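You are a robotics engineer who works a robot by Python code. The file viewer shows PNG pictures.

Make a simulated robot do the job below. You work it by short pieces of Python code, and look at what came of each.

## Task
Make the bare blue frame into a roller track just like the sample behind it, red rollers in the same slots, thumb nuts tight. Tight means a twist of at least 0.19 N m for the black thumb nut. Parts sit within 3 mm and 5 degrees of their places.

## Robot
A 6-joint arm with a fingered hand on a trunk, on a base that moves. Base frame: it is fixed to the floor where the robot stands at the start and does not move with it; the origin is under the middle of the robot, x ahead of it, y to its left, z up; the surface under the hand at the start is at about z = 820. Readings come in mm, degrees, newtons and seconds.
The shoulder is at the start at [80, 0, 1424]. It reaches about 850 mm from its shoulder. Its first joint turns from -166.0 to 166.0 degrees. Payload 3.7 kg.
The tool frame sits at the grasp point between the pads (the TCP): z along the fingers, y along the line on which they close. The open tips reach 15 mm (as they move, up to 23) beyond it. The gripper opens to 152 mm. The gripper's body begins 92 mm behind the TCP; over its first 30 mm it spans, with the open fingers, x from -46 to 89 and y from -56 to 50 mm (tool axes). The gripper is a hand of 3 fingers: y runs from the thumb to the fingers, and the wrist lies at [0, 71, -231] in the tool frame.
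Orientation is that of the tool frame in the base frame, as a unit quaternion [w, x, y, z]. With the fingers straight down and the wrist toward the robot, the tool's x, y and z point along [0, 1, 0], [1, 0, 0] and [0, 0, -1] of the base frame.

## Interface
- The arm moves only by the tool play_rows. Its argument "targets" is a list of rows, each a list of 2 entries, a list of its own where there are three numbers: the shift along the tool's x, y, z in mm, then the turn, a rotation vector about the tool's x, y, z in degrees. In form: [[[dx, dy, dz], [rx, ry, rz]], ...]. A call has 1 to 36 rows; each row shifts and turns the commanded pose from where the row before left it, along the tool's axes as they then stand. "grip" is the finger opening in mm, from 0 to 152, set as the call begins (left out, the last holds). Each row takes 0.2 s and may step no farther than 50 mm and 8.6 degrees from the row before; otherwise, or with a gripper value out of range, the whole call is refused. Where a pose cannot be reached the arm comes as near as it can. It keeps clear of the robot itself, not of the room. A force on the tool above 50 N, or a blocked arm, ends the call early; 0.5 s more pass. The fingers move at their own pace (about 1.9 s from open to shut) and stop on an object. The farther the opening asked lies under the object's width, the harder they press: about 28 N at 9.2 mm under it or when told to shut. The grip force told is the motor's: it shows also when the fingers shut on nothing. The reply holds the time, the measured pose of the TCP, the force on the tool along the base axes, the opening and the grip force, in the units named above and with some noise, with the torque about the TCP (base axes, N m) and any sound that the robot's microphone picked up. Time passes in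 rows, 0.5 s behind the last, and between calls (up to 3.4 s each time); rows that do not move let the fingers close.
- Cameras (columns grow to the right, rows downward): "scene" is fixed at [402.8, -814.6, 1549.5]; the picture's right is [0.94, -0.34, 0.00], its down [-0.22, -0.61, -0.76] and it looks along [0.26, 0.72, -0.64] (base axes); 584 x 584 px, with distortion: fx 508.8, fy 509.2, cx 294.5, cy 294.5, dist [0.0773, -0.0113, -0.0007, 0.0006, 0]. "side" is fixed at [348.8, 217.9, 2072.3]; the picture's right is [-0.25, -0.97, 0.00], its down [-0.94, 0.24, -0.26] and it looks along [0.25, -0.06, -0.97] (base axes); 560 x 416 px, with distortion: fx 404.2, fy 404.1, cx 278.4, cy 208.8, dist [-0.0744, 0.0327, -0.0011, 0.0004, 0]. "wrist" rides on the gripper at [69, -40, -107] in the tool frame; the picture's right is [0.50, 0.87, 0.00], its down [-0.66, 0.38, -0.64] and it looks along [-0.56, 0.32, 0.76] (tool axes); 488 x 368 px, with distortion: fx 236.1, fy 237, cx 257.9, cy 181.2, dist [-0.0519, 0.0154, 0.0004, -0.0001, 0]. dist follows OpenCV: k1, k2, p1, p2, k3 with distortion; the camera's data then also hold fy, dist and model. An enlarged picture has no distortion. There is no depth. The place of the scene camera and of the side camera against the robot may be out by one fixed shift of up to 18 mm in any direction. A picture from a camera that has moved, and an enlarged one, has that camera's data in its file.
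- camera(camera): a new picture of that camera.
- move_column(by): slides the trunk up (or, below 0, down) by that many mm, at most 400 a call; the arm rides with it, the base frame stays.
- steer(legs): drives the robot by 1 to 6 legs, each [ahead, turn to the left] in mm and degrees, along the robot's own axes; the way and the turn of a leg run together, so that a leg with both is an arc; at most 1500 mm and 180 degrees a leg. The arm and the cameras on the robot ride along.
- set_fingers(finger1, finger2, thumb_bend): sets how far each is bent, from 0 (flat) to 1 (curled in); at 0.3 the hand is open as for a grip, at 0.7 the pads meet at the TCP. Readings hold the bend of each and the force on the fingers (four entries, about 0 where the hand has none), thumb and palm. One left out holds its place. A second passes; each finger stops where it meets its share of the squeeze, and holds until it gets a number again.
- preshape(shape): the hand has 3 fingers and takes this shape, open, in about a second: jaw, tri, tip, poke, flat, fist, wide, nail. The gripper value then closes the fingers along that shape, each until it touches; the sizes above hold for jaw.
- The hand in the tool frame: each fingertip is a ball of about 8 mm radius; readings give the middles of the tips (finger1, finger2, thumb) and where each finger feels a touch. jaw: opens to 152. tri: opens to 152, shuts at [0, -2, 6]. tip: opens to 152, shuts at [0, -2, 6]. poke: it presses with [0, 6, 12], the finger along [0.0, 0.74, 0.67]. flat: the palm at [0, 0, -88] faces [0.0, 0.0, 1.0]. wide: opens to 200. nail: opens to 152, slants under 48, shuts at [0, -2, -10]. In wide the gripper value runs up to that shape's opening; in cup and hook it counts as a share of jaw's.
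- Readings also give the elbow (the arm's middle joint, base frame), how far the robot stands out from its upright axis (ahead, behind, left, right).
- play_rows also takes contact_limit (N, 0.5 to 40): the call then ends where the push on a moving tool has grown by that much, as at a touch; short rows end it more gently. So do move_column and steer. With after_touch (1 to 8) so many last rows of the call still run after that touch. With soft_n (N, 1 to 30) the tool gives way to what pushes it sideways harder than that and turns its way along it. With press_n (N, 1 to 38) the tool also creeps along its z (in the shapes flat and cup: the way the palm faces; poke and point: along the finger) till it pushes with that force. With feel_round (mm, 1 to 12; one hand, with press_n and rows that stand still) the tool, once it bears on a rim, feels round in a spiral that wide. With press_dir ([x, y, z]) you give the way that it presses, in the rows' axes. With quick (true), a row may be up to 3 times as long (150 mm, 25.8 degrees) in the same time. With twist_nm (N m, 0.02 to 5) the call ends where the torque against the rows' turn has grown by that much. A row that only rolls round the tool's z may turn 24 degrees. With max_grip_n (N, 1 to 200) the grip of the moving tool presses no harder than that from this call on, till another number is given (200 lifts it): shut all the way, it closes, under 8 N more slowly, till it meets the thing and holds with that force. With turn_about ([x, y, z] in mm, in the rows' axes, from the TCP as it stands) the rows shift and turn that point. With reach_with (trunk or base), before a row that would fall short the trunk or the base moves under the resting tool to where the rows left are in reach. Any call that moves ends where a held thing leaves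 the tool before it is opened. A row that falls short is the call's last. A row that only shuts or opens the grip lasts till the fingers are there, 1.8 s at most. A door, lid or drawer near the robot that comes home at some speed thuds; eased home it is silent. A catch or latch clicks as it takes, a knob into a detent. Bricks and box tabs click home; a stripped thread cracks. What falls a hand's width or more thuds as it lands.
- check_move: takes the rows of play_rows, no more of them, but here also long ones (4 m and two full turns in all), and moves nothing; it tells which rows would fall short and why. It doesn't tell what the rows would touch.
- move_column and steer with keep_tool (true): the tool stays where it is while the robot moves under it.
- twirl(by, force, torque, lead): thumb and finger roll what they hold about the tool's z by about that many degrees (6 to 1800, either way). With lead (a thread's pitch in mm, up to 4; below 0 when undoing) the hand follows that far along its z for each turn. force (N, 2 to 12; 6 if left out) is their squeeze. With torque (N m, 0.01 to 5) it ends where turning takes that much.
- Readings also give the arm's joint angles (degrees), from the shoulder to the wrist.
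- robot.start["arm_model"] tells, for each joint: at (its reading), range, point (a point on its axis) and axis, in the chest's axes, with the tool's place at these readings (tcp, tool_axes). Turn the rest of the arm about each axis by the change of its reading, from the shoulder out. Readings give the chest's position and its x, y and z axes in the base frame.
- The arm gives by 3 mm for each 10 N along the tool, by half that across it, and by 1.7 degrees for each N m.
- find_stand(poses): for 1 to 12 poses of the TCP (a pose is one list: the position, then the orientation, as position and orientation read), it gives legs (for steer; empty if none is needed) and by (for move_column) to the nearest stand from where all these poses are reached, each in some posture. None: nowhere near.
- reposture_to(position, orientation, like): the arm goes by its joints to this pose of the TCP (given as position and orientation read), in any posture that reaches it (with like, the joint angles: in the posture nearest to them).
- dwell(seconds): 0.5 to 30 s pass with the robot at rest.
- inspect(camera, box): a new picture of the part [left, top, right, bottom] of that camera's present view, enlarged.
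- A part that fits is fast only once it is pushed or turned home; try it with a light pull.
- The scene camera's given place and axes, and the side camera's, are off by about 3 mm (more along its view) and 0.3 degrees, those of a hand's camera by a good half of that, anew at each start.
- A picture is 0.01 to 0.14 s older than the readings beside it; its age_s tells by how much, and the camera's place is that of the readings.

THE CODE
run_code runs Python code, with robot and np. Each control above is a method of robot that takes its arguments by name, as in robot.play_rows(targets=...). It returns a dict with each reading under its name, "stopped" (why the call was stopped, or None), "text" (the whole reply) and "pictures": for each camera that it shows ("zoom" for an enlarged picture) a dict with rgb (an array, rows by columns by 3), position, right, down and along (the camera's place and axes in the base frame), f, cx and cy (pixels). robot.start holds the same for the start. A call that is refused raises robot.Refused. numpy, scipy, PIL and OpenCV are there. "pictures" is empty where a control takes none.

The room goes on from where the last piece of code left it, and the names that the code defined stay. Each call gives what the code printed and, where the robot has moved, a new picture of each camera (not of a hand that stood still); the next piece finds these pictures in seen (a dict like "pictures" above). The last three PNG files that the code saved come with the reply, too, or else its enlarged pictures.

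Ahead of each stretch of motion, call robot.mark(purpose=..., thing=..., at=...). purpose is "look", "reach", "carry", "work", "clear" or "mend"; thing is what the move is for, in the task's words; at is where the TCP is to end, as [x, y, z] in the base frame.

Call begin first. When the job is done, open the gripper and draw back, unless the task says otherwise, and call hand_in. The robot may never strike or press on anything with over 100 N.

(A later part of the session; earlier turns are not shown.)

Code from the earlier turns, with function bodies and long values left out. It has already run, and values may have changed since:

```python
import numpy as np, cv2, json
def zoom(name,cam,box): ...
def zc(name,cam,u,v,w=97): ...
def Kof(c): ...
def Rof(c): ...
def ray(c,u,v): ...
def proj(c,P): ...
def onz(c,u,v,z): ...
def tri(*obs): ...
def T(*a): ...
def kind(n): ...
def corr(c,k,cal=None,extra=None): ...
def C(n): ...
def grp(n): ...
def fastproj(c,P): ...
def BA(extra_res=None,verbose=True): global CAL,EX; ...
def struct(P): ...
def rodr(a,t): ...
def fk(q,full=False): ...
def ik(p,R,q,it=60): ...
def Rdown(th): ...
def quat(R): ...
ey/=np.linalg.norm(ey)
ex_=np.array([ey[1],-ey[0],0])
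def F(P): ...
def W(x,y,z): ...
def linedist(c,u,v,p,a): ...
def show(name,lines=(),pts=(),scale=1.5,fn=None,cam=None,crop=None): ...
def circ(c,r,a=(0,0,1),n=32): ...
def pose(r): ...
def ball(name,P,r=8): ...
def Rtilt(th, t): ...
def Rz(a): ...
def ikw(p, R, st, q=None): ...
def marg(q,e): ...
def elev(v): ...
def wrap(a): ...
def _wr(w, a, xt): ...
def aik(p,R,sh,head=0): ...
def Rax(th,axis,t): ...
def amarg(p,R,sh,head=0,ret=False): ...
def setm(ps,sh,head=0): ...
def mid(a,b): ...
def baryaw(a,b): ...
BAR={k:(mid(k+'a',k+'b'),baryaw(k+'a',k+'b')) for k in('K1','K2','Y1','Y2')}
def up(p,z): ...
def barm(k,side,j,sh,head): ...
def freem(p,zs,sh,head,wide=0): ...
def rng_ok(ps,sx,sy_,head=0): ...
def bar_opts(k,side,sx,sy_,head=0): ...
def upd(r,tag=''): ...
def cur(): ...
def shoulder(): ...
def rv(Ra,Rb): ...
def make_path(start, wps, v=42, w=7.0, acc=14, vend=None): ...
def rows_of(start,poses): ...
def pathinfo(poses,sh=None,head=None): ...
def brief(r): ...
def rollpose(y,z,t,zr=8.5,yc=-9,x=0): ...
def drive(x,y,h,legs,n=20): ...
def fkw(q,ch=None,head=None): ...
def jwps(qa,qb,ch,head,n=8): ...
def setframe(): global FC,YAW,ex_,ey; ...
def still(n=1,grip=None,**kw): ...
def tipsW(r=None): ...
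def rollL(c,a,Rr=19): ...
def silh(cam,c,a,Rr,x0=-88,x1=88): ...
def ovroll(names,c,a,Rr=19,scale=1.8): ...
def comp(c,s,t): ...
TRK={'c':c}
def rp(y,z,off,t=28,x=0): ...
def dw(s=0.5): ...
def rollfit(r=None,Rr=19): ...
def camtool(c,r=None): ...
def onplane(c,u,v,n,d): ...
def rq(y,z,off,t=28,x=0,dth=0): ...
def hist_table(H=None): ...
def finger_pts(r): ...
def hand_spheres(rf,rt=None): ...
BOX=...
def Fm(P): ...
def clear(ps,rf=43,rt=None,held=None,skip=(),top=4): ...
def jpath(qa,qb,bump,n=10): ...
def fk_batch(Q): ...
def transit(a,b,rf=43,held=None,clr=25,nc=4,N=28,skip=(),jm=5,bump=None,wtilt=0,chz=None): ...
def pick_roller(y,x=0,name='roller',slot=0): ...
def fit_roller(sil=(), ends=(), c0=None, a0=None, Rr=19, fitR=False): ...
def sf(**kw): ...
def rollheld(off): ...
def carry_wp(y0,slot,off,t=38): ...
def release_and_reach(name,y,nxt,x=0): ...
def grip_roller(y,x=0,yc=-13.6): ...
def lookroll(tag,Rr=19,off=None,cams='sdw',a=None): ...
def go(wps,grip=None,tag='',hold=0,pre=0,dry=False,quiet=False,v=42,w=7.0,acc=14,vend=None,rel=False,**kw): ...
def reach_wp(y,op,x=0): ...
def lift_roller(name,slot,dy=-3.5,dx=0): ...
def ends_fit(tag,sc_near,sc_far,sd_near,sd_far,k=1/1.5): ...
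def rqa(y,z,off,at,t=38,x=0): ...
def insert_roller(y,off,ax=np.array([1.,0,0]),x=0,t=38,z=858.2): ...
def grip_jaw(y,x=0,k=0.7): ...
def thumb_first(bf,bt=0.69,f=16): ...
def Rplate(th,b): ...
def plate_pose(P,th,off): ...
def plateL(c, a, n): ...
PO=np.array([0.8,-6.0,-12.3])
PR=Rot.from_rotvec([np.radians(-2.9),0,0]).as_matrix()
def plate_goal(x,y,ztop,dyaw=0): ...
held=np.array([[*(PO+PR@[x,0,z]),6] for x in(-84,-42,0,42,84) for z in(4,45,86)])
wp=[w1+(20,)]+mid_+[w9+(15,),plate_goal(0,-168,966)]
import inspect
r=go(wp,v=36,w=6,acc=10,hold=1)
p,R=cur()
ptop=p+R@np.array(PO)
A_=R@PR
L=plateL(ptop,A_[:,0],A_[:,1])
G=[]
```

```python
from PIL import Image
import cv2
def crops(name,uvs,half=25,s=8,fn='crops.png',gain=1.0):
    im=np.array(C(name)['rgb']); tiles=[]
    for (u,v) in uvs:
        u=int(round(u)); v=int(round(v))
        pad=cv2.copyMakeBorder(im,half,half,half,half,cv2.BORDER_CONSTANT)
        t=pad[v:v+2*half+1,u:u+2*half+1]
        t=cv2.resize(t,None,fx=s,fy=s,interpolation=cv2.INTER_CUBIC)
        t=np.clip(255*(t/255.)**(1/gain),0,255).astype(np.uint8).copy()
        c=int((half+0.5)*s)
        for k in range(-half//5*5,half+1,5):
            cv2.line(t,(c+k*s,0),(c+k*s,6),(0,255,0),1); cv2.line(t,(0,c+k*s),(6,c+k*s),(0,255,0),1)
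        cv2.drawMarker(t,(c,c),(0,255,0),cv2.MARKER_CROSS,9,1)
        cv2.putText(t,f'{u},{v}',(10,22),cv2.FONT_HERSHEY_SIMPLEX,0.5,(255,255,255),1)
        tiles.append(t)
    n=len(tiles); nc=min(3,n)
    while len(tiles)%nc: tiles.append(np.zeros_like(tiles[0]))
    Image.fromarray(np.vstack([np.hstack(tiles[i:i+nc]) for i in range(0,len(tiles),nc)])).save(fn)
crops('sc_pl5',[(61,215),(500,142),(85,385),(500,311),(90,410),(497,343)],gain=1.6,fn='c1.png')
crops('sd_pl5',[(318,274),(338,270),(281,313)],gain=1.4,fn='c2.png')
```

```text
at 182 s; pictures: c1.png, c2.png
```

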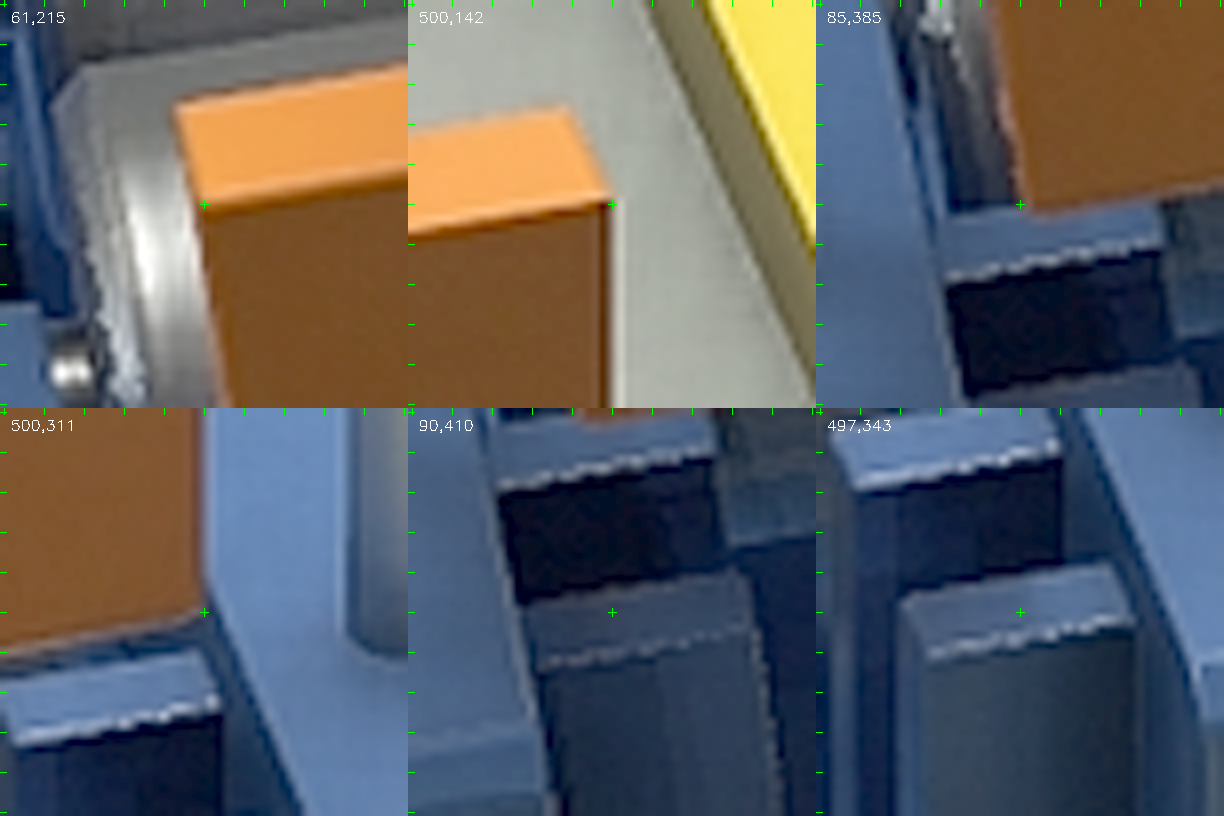

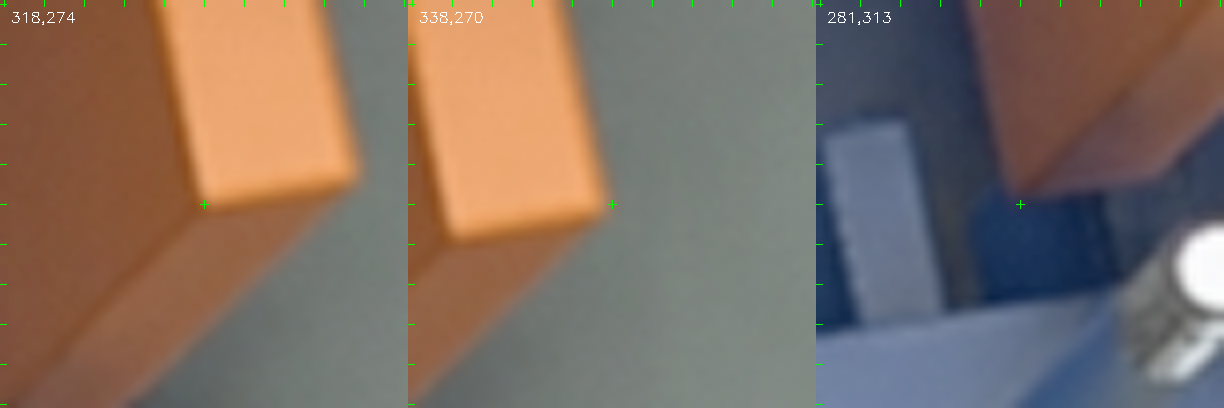

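```python
from scipy.optimize import least_squares
from scipy.spatial.transform import Rotation as Ro
RF=np.column_stack([ex_,ey,[0,0,1]])
def fitbody(obs,x0,R0,prior=None):
    def res(x):
        Rm=Ro.from_rotvec(np.radians(x[3:6])).as_matrix()@R0
        o=[]
        for n,loc,u,v in obs:
            P=W(*(x[:3]+Rm@np.array(loc,float)))
            uv=np.array(proj(C(n),P)).ravel()[:2]
            o+=[uv[0]-u,uv[1]-v]
        if prior is not None: o+=list(prior(x))
        return np.array(o)
    s=least_squares(res,np.r_[x0,0,0,0])
    return s.x,Ro.from_rotvec(np.radians(s.x[3:6])).as_matrix()@R0,res(s.x)
obs=[('sc_pl5',(-88,-4,0),60.5,215.7),('sc_pl5',(-88,4,0),57,202.5),('sc_pl5',(88,-4,0),500.2,141.5),('sc_pl5',(88,4,0),494.8,129.5),
('sc_pl5',(-88,-4,-90),86.2,386.5),('sc_pl5',(88,-4,-90),500,311),
('sd_pl5',(-88,4,0),317.8,275),('sd_pl5',(-88,-4,0),338,271.3),('sd_pl5',(-88,4,-90),280.2,312.8),('sd_pl5',(-88,-4,-90),299,309.5)]
x,Rm,rs=fitbody(obs,[0,-168,967],np.eye(3))
print(x,np.round(rs,1))
for loc in [(-88,0,-90),(88,0,-90),(-88,0,0),(88,0,0)]: print(loc,x[:3]+Rm@np.array(loc))
# guides
for nm,u,v in [('L back guide front edge',89,392),('L front guide back edge',92,407),('R back guide front',485,324),('R front guide back',495,339)]:
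    print(nm,F(onz(C('sc_pl5'),u,v,866.5)))
print('side back guide front edge',F(onz(C('sd_pl5'),267,302.5,866.5)),F(onz(C('sd_pl5'),271.5,326,866.5)))
print('stud A side',F(onz(C('sd_pl5'),306.3,321,931.6)))
```

```text
[  -0.12 -169.67  968.29    0.85   -0.53    0.69] [-0.  -1.2  0.6 -0.2 -0.  -1.2 -0.  -0.6  0.3  1.7  0.6  1.5  1.4 -0.3  0.5  0.2 -0.6  0.7 -1.5  1. ]
(-88, 0, -90) [ -87.28 -169.39  877.47]
(88, 0, -90) [  88.7  -167.27  879.13]
(-88, 0, 0) [ -88.11 -170.73  967.46]
(88, 0, 0) [  87.87 -168.62  969.12]
L back guide front edge [ -85.96 -163.23  866.5 ]
L front guide back edge [ -86.04 -172.94  866.5 ]
R back guide front [  84.28 -162.23  866.5 ]
R front guide back [  85.85 -173.02  866.5 ]
side back guide front edge [ -79.96 -163.04  866.5 ] [ -90.53 -162.92  866.5 ]
stud A side [-100.51 -165.13  931.6 ]
at 182 s; pictures: none, as the robot has not moved
```

```python
p,R=cur()
# in-hand pose from the fit
Pw=W(*x[:3]); Rw=RF@Rm
PO2=R.T@(Pw-p); PR2=R.T@Rw
def plate_goal2(xx,yy,zt):
    Rg=RF@PR2.T
    return W(xx,yy,zt)-Rg@PO2,Rg
g=plate_goal2(0,-167.9,960.5)
print(g[0]-p, np.degrees(Ro.from_matrix(g[1]@R.T).as_rotvec()))
r=go([g],v=10,acc=6,rel=0.7,hold=1)
zc('sc_pl6','scene',256,283,120)
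zc('sd_pl6','side',345,225,80)
p,R=cur(); ptop=p+R@PO2; A_=R@PR2
print(F(ptop),RF.T@A_)
L=plateL(ptop,A_[:,0],A_[:,1])
show('sc_pl6',lines=list(L)+G,scale=2)
show('sd_pl6',lines=list(L)+G,scale=2)
print([np.round([F(q) for q in l],1).tolist() for l in L])
```

```text
[ 0.22  1.56 -7.88] [-0.8   0.61 -0.69]
t 183.1 stop None | p [589.2 -40.3 947.2] F() [   1.82 -160.59  947.2 ] thumb az -95.47 z [-0.0249, -0.0609, -0.9978] | force [0.2, -0.9, -0.6] M [0.02, 0.01, -0.03] | w 9.9 gf 13.9 [13.3, 9.1, 0.0, 0.0, 15.8, 0.1] tips [[6.1, 2.4, 5.6], [-7.0, 4.1, 2.3], [-0.2, -15.7, 6.0]] q [76.3, 15.0, 0.0, 86.6, -27.4, -67.1, -140.5] chest [323.2, 347.8, 1476.2]
   n 3 stop None err [2.28 0.34 0.68] rot err [0.15 0.32 0.21] | vs cmd [1.38 0.37 1.38]
[   2.35 -167.38  961.17] [[ 1.   -0.    0.01]
 [ 0.    1.   -0.  ]
 [-0.01  0.    1.  ]]
[[[90.3, -163.1, 960.7], [-85.7, -163.7, 961.7], [-86.2, -163.5, 871.7], [89.8, -162.9, 870.7], [90.3, -163.1, 960.7]], [[90.4, -171.1, 960.6], [-85.6, -171.7, 961.7], [-86.2, -171.5, 871.7], [89.8, -170.9, 870.6], [90.4, -171.1, 960.6]]]
at 183 s; pictures: scene, wrist, side, ov_sc_pl6.png, ov_sd_pl6.png
```

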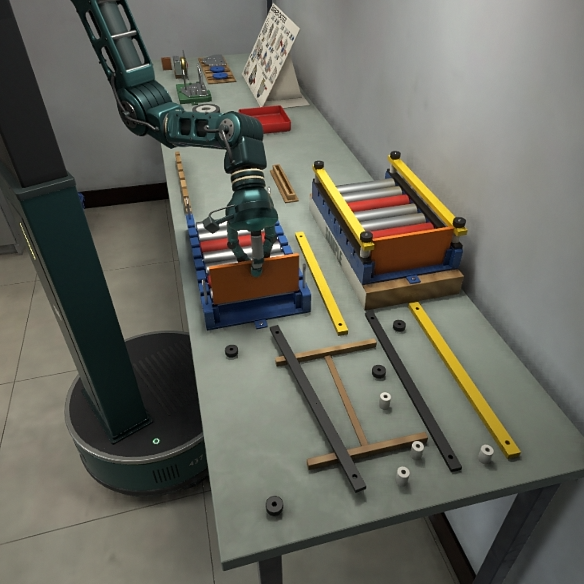

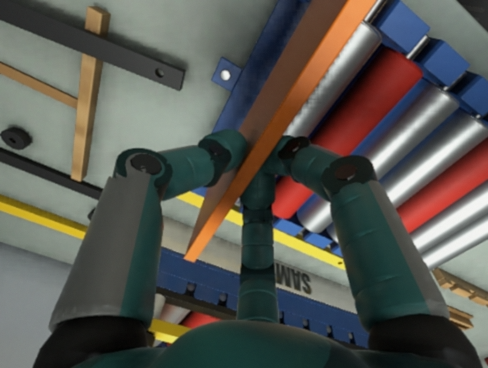

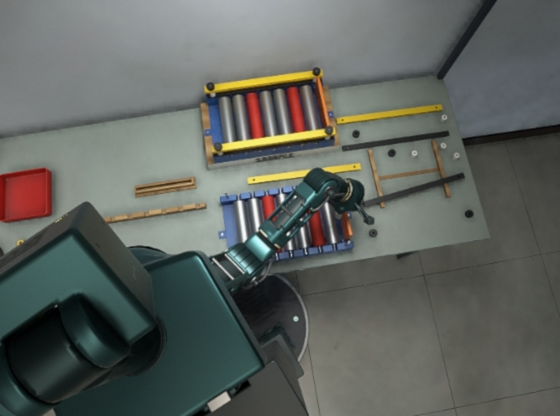

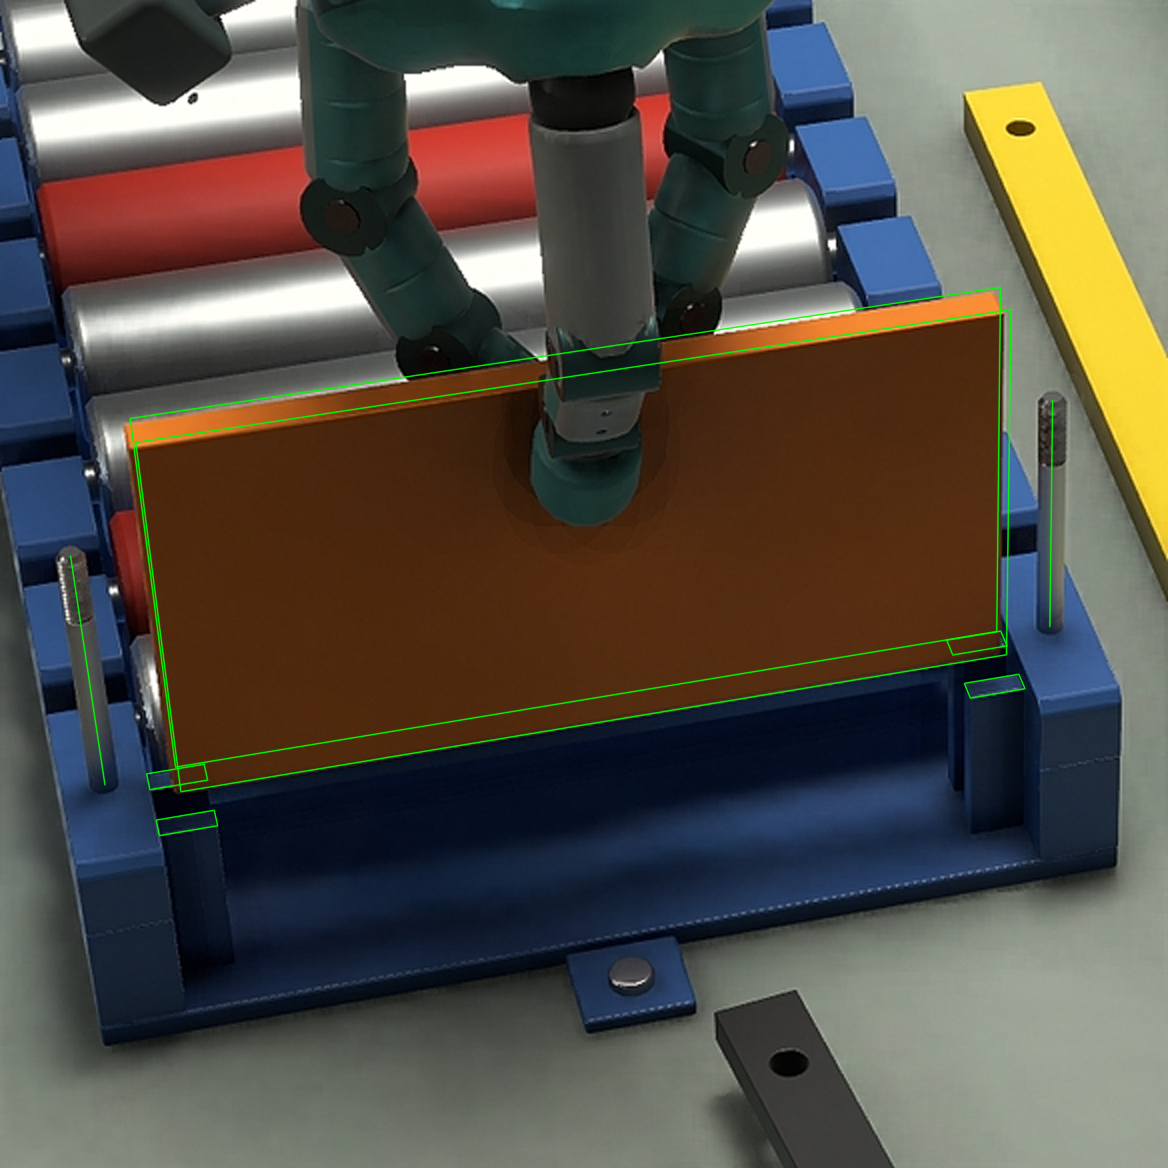

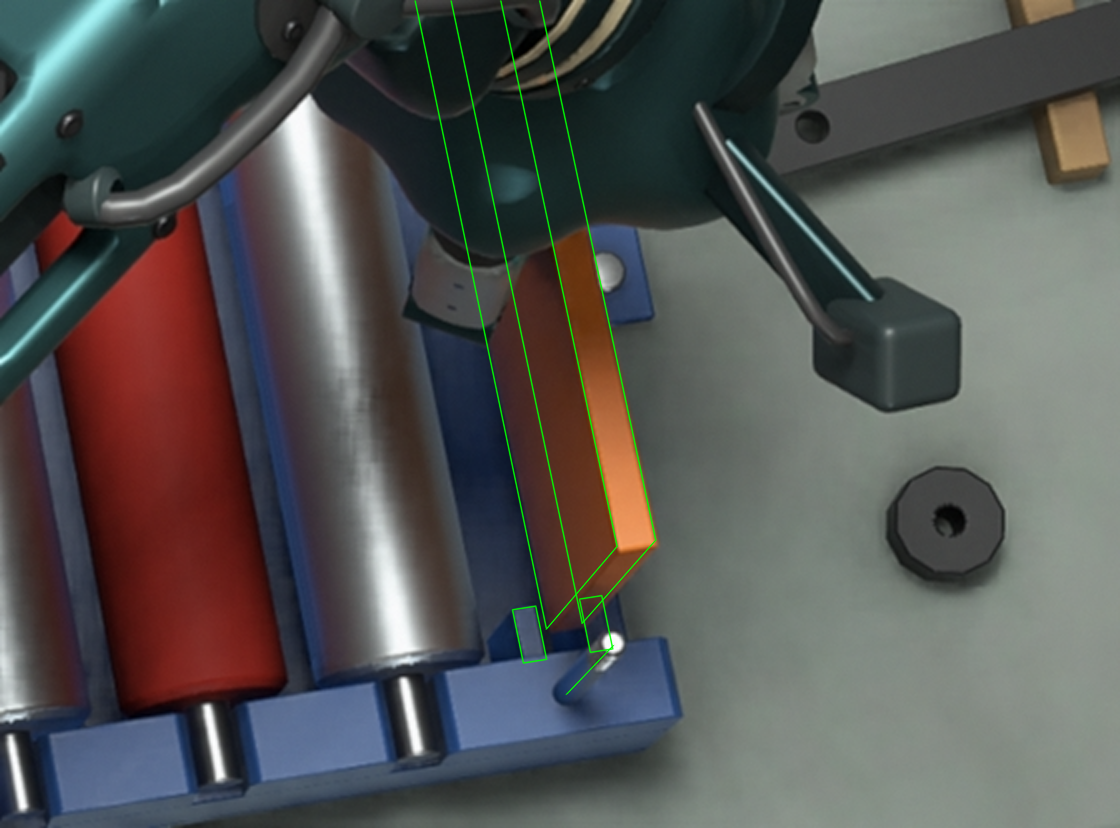

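```python
pc,Rc=TRK['c']
d1=-0.3*ey-0.4*ex_
r=go([(pc+d1+[0,0,-10],Rc,3),(pc+d1-0.8*ex_+[0,0,-47],Rc)],v=5,acc=5,contact_limit=4)
zc('sc_pl7','scene',256,290,120)
zc('sd_pl7','side',338,225,80)
p,R=cur(); ptop=p+R@PO2; A_=R@PR2
print(F(ptop),RF.T@A_)
L=plateL(W(0,-168,916.5),ex_,-ey)
show('sc_pl7',lines=list(L)+G,scale=2)
show('sd_pl7',lines=list(L)+G,scale=2)
print([np.round([F(q) for q in l],1).tolist() for l in L])
```

```text
t 185.7 stop stopped in row 10: the force on the tool changed by as much as was asked; the commanded pose now lies on the row's line, as far along as the tool got | p [589.  -41.5 904.3] F() [   1.73 -161.8   904.3 ] thumb az -95.48 z [-0.023, -0.061, -0.9979] | force [-0.2, 0.0, -1.0] M [0.04, -0.03, -0.03] | w 9.2 gf 14.0 [14.7, 0.0, 0.0, 0.1, 15.7, 0.0] tips [[6.1, 2.4, 5.6], [-6.3, 3.9, 2.8], [0.5, -15.7, 7.3]] q [76.5, 15.2, 0.0, 77.0, -29.6, -58.8, -135.7] chest [322.7, 348.5, 1475.2]
   n 10 stop stopped in row 10: the force on the tool changed by as much as was asked; the commanded pose now lies on the row's line, as far along as the tool got err [ 2.4  -0.64  5.48] rot err [0.18 0.36 0.34] | vs cmd [ 2.4  -0.64  5.48]
[   2.23 -168.59  918.27] [[ 1. -0.  0.]
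 [ 0.  1. -0.]
 [-0.  0.  1.]]
[[[88.0, -172.0, 916.5], [-88.0, -172.0, 916.5], [-88.0, -172.0, 826.5], [88.0, -172.0, 826.5], [88.0, -172.0, 916.5]], [[88.0, -164.0, 916.5], [-88.0, -164.0, 916.5], [-88.0, -164.0, 826.5], [88.0, -164.0, 826.5], [88.0, -164.0, 916.5]]]
at 186 s; pictures: scene, wrist, side, ov_sc_pl7.png, ov_sd_pl7.png
```

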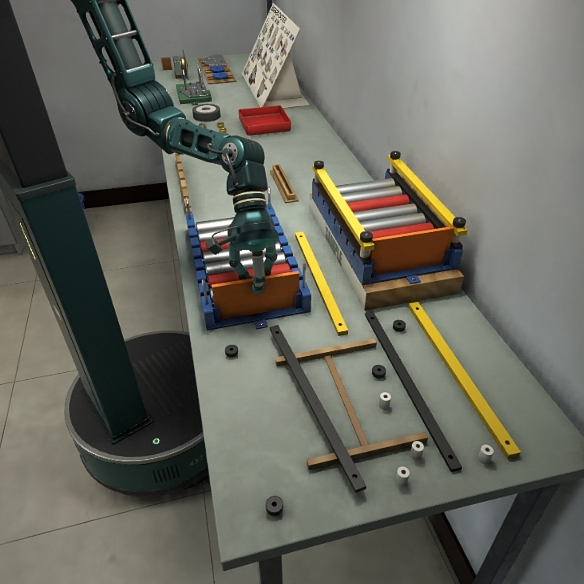

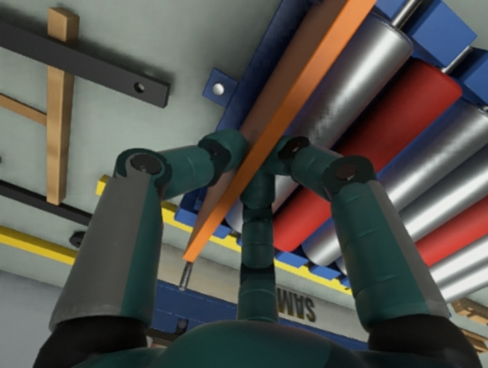

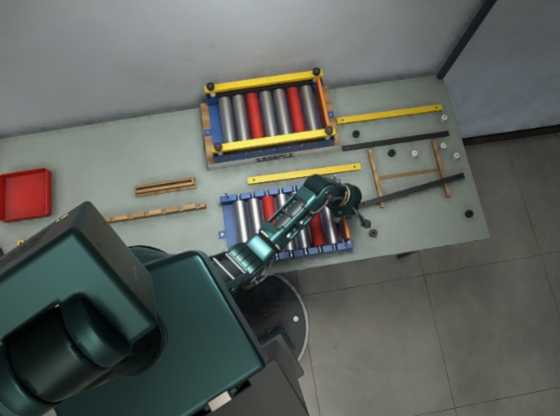

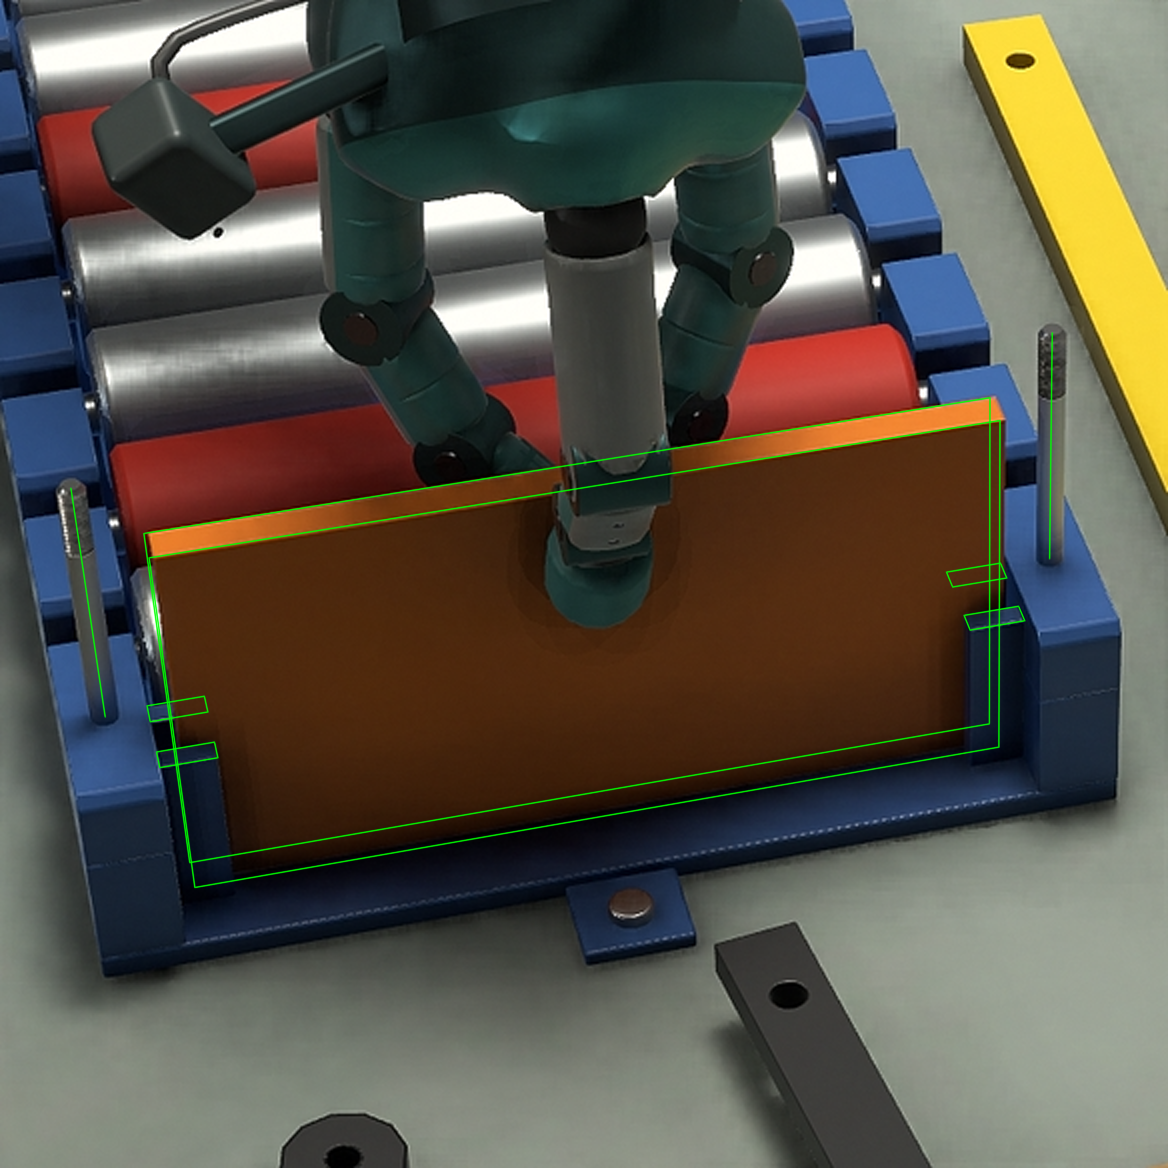

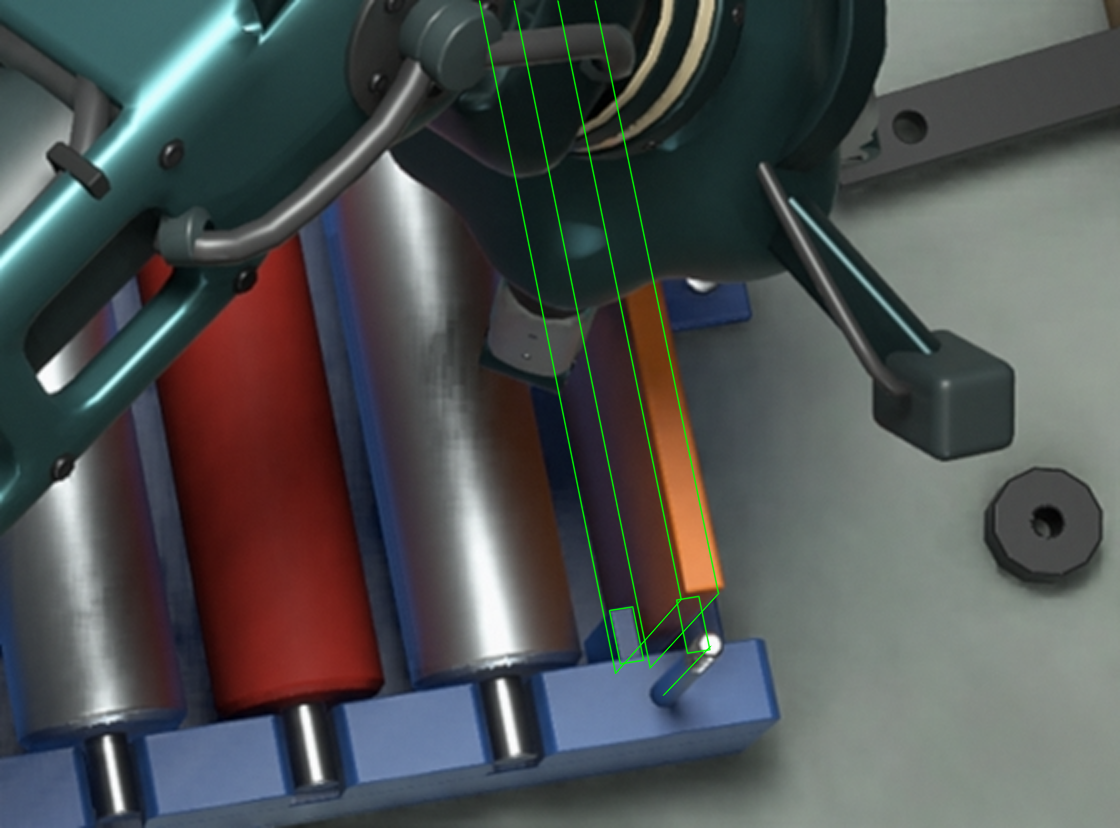

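```python
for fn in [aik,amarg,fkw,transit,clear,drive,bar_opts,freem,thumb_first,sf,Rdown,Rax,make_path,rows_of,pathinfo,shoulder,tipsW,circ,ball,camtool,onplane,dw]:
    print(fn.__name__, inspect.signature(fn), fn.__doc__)
am=robot.start['arm_model']
print(am)
print(BAR); print(BOX); print(held)
```

```text
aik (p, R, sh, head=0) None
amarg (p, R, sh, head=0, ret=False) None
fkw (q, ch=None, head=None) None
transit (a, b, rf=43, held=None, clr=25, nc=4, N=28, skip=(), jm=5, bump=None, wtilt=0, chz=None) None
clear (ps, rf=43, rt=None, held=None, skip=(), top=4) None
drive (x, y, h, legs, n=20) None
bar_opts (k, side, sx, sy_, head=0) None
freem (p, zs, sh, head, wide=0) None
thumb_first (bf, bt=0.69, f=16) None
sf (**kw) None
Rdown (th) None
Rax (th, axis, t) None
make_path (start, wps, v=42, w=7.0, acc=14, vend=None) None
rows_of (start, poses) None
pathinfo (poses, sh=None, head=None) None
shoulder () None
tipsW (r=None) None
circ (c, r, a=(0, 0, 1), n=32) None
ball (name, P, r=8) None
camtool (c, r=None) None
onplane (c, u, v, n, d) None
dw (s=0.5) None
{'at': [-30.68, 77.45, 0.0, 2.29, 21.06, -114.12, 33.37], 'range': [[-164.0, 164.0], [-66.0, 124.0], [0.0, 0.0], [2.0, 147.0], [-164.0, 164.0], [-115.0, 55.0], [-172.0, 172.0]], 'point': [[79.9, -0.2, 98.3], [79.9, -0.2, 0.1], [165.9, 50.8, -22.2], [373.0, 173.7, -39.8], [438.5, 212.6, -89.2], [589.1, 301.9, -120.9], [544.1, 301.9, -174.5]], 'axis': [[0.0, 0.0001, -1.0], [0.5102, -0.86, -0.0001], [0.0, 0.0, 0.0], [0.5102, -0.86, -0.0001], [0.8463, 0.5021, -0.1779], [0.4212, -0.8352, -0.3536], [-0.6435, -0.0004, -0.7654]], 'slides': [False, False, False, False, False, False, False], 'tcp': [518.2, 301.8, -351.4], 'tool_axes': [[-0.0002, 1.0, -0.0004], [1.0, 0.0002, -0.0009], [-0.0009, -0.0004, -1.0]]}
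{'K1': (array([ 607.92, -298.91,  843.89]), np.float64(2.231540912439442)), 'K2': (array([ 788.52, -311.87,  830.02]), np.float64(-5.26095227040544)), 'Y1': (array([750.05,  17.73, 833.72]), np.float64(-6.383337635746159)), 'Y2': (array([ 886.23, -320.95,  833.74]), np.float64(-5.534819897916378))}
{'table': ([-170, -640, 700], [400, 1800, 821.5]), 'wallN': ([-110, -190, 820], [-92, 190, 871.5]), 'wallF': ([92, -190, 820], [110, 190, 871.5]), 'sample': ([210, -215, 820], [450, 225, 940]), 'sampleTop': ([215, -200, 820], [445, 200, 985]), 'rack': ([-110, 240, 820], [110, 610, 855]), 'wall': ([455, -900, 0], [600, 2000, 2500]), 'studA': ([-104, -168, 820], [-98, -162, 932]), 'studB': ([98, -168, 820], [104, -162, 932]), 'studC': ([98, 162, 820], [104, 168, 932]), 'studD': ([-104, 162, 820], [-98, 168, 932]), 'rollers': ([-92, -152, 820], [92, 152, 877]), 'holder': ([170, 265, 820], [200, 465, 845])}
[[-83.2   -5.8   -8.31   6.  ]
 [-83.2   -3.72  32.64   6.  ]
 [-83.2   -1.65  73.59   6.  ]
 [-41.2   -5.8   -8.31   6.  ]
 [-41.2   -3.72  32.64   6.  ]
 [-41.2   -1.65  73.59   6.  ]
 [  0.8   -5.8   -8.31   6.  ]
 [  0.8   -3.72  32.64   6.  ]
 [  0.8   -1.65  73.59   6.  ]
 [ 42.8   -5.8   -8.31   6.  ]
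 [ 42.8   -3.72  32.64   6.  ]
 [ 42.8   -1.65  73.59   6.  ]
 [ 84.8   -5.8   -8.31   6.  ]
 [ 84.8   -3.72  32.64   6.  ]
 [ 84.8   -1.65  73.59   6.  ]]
at 186 s; pictures: none, as the robot has not moved
```

```python
zc('sc_s1','scene',372,255,70)
zc('sc_s2','scene',452,238,60)
zc('sc_s3','scene',385,400,210)
```

```text
at 186 s; pictures: 311_zoom.png, 312_zoom.png, 313_zoom.png
```

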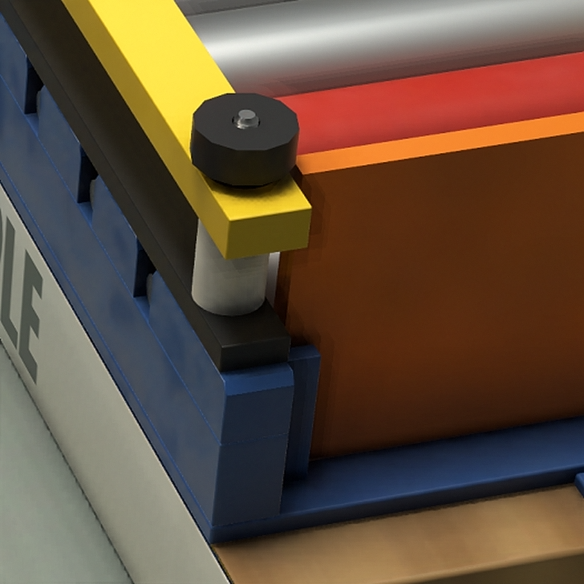

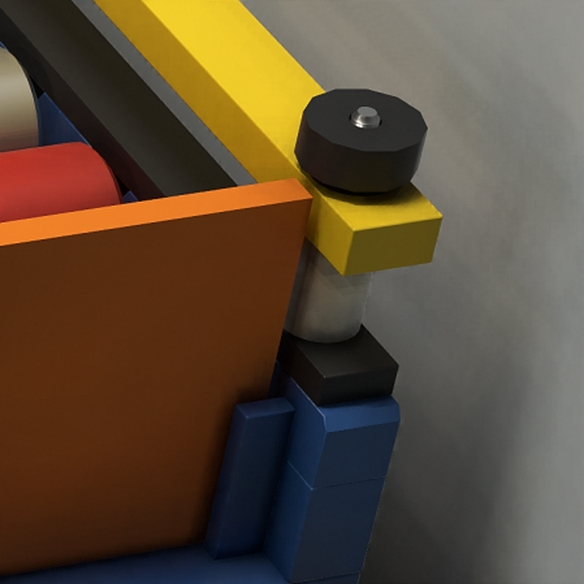

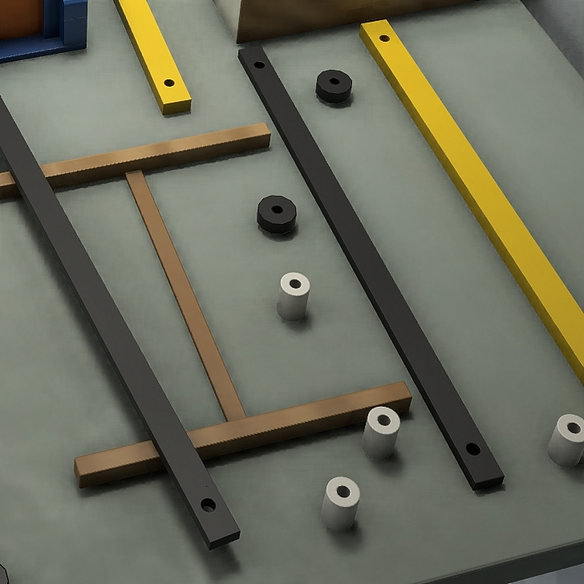

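```python
print(shoulder(), amarg(*cur(),shoulder(),17.8,ret=True))
print(aik(*cur(),shoulder(),17.8))
def mq(p,R,sh,head=0):
    try:
        m,q=amarg(np.array(p,float),R,np.array(sh,float),head,ret=True)
        return m,q
    except Exception as e:
        return -99,None
NEAR=W(-101,0,0)[:2]; FAR=W(101,0,0)[:2]
def bestz(poses,sx,sy,head=0,zs=(1479,1440,1400,1360,1320,1280)):
    b=(-99,None,None)
    for z in zs:
        ms=[mq(p,R,(sx,sy,z),head) for p,R in poses]
        m=min(a[0] for a in ms)
        if m>b[0]: b=(m,z,ms[0][1])
    return b
for sx in (380,440,500):
  for sy in (-200,-100,0,100,200):
    s=f'{sx},{sy}: '
    for k in ('K1','K2','Y1','Y2'):
        c,yw=BAR[k]
        for j in (0,180):
            m,z,q=bestz([(c+[0,0,8],Rdown(yw+j)),(c+[0,0,110],Rdown(yw+j))],sx,sy)
            s+=f'{k}/{j}:{m:.0f}'+(f'({z},{q[6]:.0f}) ' if m>0 else ' ')
    for nm,c in (('N',NEAR),('F',FAR)):
        for j in (0,180):
            m,z,q=bestz([(np.r_[c,885],Rdown(-5.24+j)),(np.r_[c,960],Rdown(-5.24+j))],sx,sy)
            s+=f'{nm}/{j}:{m:.0f}'+(f'({z},{q[6]:.0f}) ' if m>0 else ' ')
    print(s)
```

```text
Traceback (most recent call last):
  File "code122", line 1, in <module>
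    print(shoulder(), amarg(*cur(),shoulder(),17.8,ret=True))
                      ~~~~~^^^^^^^^^^^^^^^^^^^^^^^^^^^^^^^^^
  File "code21", line 3, in amarg
    q,el,d=aik(p,R,sh,head)
           ~~~^^^^^^^^^^^^^
  File "code20", line 19, in aik
    o=_wr(np.array(p)+R@WRT-sh,R@AT,R[:,0])
          ~~~~~~~~~~~~~~~~~^~~
ValueError: setting an array element with a sequence. The requested array has an inhomogeneous shape after 1 dimensions. The detected shape was (2,) + inhomogeneous part.
at 186 s; pictures: none, as the robot has not moved
```

```python
print(shoulder(), amarg(*cur(),*shoulder(),ret=True))
print(aik(*cur(),*shoulder()))
def mq(p,R,sh,head=0):
    o=amarg(np.array(p,float),R,np.array(sh,float),head,ret=True)
    if np.isscalar(o): return o,None
    return o[0],o[1]
NEAR=W(-101,0,0)[:2]; FAR=W(101,0,0)[:2]
def bestz(poses,sx,sy,head=0,zs=(1479,1440,1400,1360,1320,1280)):
    b=(-999,None,None)
    for z in zs:
        ms=[mq(p,R,(sx,sy,z),head) for p,R in poses]
        m=min(a[0] for a in ms)
        if m>b[0]: b=(m,z,ms[0][1])
    return b
for sx in (380,440,500):
  for sy in (-200,-100,0,100,200):
    s=f'{sx},{sy}: '
    for k in ('K1','K2','Y1','Y2'):
        c,yw=BAR[k]
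        for j in (0,180):
            m,z,q=bestz([(c+[0,0,8],Rdown(yw+j)),(c+[0,0,110],Rdown(yw+j))],sx,sy)
            s+=f'{k}/{j}:{m:.0f}'+(f'({z},{q[6]:.0f}) ' if m>0 else ' ')
    for nm,c in (('N',NEAR),('F',FAR)):
        for j in (0,180):
            m,z,q=bestz([(np.r_[c,885],Rdown(-5.24+j)),(np.r_[c,960],Rdown(-5.24+j))],sx,sy)
            s+=f'{nm}/{j}:{m:.0f}'+(f'({z},{q[6]:.0f}) ' if m>0 else ' ')
    print(s)
```

```text
(array([ 398.8 ,  372.84, 1475.2 ]), np.float64(17.73375785234297)) (np.float64(23.07258657780567), array([  76.24,   15.36,    0.  ,   76.74,  -29.77,  -58.93, -135.43]))
(array([  76.24,   15.36,    0.  ,   76.74,  -29.77,  -58.93, -135.43]), array([ 463.73,  266.87, 1155.36]), np.float64(518.6934228902468))
380,-200: K1/0:4(1479,134) K1/180:-29 K2/0:5(1479,162) K2/180:-27 Y1/0:23(1479,-122) Y1/180:-21 Y2/0:2(1440,166) Y2/180:-50 N/0:14(1479,-93) N/180:-3 F/0:25(1479,-114) F/180:-10 
380,-100: K1/0:19(1479,116) K1/180:-20 K2/0:18(1479,139) K2/180:-26 Y1/0:20(1479,-140) Y1/180:-23 Y2/0:12(1360,154) Y2/180:-50 N/0:15(1479,-97) N/180:-12 F/0:21(1479,-127) F/180:-15 
380,0: K1/0:21(1479,106) K1/180:-9 K2/0:16(1400,134) K2/180:-50 Y1/0:4(1479,-164) Y1/180:-20 Y2/0:7(1320,142) Y2/180:-50 N/0:11(1479,-101) N/180:-22 F/0:19(1479,-144) F/180:-24 
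380,100: K1/0:20(1440,101) K1/180:-9 K2/0:11(1320,128) K2/180:-50 Y1/0:0(1479,169) Y1/180:-19 Y2/0:-50 Y2/180:-50 N/0:-22 N/180:-32 F/0:1(1479,-169) F/180:-29 
380,200: K1/0:12(1320,104) K1/180:-50 K2/0:-50 K2/180:-50 Y1/0:17(1479,146) Y1/180:-21 Y2/0:-50 Y2/180:-50 N/0:-10 N/180:-31 F/0:5(1479,164) F/180:-27 
440,-200: K1/0:-3 K1/180:-28 K2/0:8(1479,158) K2/180:-19 Y1/0:20(1479,-118) Y1/180:-12 Y2/0:5(1479,162) Y2/180:-28 N/0:7(1479,-86) N/180:1(1479,77) F/0:23(1479,-110) F/180:-7 
440,-100: K1/0:20(1479,106) K1/180:-18 K2/0:21(1479,136) K2/180:-19 Y1/0:19(1479,-135) Y1/180:-21 Y2/0:17(1440,146) Y2/180:-30 N/0:6(1479,-86) N/180:-6 F/0:19(1479,-121) F/180:-18 
440,0: K1/0:20(1479,99) K1/180:-9 K2/0:18(1440,126) K2/180:-21 Y1/0:5(1479,-162) Y1/180:-26 Y2/0:13(1360,139) Y2/180:-50 N/0:8(1479,-82) N/180:-15 F/0:14(1479,-137) F/180:-27 
440,100: K1/0:18(1440,97) K1/180:-3 K2/0:13(1360,122) K2/180:-50 Y1/0:3(1479,165) Y1/180:-25 Y2/0:5(1280,130) Y2/180:-50 N/0:9(1479,-67) N/180:-27 F/0:2(1479,-167) F/180:-33 
440,200: K1/0:12(1360,96) K1/180:-4 K2/0:-50 K2/180:-50 Y1/0:20(1479,140) Y1/180:-19 Y2/0:-50 Y2/180:-50 N/0:10(1479,82) N/180:-25 F/0:9(1479,158) F/180:-31 
500,-200: K1/0:8(1479,97) K1/180:-24 K2/0:13(1479,151) K2/180:-24 Y1/0:19(1479,-111) Y1/180:-14 Y2/0:7(1479,159) Y2/180:-23 N/0:1(1479,-78) N/180:7(1479,86) F/0:21(1479,-104) F/180:-8 
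500,-100: K1/0:17(1479,93) K1/180:-14 K2/0:20(1479,130) K2/180:-17 Y1/0:13(1479,-127) Y1/180:-24 Y2/0:23(1479,138) Y2/180:-22 N/0:-4 N/180:2(1479,82) F/0:19(1479,-113) F/180:-18 
500,0: K1/0:15(1479,91) K1/180:-6 K2/0:23(1479,115) K2/180:-12 Y1/0:-2 Y1/180:-29 Y2/0:14(1440,126) Y2/180:-26 N/0:-7 N/180:-2 F/0:4(1400,-135) F/180:-28 
500,100: K1/0:18(1479,84) K1/180:5(1479,-62) K2/0:16(1400,114) K2/180:-15 Y1/0:4(1479,157) Y1/180:-29 Y2/0:11(1320,127) Y2/180:-50 N/0:-19 N/180:-22 F/0:-14 F/180:-34 
500,200: K1/0:10(1360,92) K1/180:1(1360,-72) K2/0:8(1280,114) K2/180:-50 Y1/0:19(1479,131) Y1/180:-22 Y2/0:-50 Y2/180:-50 N/0:-8 N/180:-13 F/0:-4 F/180:-32
at 186 s; pictures: none, as the robot has not moved
```

```python
import dis
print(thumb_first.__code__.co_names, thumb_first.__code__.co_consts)
def Rt(az,t):   # thumb az, tilt t>0: fingers side higher
    return Rdown(az)@Ro.from_euler('x',-t,degrees=True).as_matrix()
print(Rt(0,10)[:,1], Rt(0,10)[:,2])
t=6
for sx in (420,450,480,505):
  for sy in (-180,-140,-100,-60,-20,20):
    s=f'{sx},{sy}: '
    def one(nm,poses,zs=(1479,1440,1400,1360)):
        m,z,q=bestz(poses,sx,sy,zs=zs); return f'{nm}:{m:.0f}'+(f'({z},{q[6]:.0f}) ' if m>-5 else ' ')
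    c,yw=BAR['K1']; s+=one('K1/180',[(c+[0,0,9],Rt(yw+180,t)),(c+[0,0,35],Rt(yw+180,t))])
    s+=one('F/0',[(np.r_[FAR,888],Rt(-5.24,t)),(np.r_[FAR,960],Rt(-5.24,t))],(1479,))
    c,yw=BAR['K2']; s+=one('K2/0',[(c+[0,0,12],Rt(yw,t))],(1479,))
    c,yw=BAR['Y2']; s+=one('Y2/0',[(c+[0,0,8],Rt(yw,t))])
    c,yw=BAR['Y1']; s+=one('Y1/0',[(c+[0,0,8],Rt(yw,t))],(1479,))
    s+=one('N/180',[(np.r_[NEAR,888],Rt(174.76,t)),(np.r_[NEAR,958],Rt(174.76,t))],(1479,))
    print(s)
```

```text
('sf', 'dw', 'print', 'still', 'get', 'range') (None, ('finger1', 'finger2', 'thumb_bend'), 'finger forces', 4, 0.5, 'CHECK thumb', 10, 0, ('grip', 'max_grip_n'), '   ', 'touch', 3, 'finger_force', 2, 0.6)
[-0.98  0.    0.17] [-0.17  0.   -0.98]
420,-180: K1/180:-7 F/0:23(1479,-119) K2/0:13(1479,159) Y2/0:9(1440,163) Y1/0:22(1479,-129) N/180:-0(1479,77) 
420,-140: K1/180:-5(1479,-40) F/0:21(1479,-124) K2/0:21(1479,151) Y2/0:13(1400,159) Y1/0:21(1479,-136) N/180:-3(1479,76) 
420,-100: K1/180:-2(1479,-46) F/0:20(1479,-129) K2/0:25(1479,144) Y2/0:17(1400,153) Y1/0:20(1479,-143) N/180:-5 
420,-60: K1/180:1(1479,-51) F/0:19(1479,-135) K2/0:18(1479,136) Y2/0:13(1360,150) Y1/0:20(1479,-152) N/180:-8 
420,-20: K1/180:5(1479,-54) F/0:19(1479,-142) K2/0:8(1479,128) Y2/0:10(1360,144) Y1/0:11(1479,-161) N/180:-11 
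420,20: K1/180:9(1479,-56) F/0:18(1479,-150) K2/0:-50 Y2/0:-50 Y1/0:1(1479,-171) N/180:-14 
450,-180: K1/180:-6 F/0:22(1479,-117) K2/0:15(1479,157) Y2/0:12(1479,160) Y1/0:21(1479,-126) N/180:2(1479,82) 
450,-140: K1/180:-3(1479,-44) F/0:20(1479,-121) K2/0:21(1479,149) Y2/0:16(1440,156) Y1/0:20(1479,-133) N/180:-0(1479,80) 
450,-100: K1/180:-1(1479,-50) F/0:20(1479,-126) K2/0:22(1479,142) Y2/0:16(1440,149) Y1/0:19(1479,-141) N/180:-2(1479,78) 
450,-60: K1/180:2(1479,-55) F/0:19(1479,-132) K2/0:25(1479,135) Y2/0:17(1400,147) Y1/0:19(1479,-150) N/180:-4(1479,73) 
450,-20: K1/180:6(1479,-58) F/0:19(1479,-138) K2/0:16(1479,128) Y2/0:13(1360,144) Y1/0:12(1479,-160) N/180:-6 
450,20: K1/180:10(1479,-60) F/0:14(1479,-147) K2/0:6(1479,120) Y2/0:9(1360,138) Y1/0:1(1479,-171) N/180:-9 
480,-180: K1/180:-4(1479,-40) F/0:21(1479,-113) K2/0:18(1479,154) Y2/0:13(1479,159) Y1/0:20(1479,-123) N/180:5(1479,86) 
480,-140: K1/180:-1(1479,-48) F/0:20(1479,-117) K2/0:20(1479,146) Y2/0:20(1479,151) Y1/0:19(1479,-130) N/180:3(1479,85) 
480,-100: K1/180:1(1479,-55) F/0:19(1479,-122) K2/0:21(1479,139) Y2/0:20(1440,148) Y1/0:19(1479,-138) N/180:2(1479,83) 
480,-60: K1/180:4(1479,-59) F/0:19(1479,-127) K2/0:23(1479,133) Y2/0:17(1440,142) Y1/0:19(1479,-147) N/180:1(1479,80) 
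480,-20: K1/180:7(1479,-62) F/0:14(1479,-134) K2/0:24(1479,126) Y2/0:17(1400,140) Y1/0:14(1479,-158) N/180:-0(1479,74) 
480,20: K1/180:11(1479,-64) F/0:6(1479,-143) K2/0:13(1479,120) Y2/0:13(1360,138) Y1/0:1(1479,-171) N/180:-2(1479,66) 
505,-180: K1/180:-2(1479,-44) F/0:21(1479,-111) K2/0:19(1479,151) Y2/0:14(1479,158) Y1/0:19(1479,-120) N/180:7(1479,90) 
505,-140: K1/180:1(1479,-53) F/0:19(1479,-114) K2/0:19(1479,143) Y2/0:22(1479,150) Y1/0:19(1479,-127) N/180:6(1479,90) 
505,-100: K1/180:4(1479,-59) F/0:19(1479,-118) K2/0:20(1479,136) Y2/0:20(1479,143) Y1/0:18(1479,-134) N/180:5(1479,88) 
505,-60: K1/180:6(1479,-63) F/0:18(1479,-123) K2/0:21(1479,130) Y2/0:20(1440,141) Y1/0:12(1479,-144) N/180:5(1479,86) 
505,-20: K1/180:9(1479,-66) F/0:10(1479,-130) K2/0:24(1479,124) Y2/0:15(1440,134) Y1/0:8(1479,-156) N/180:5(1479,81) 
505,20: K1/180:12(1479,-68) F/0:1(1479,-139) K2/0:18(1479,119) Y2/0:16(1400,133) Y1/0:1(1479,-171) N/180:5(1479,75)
at 186 s; pictures: none, as the robot has not moved
```

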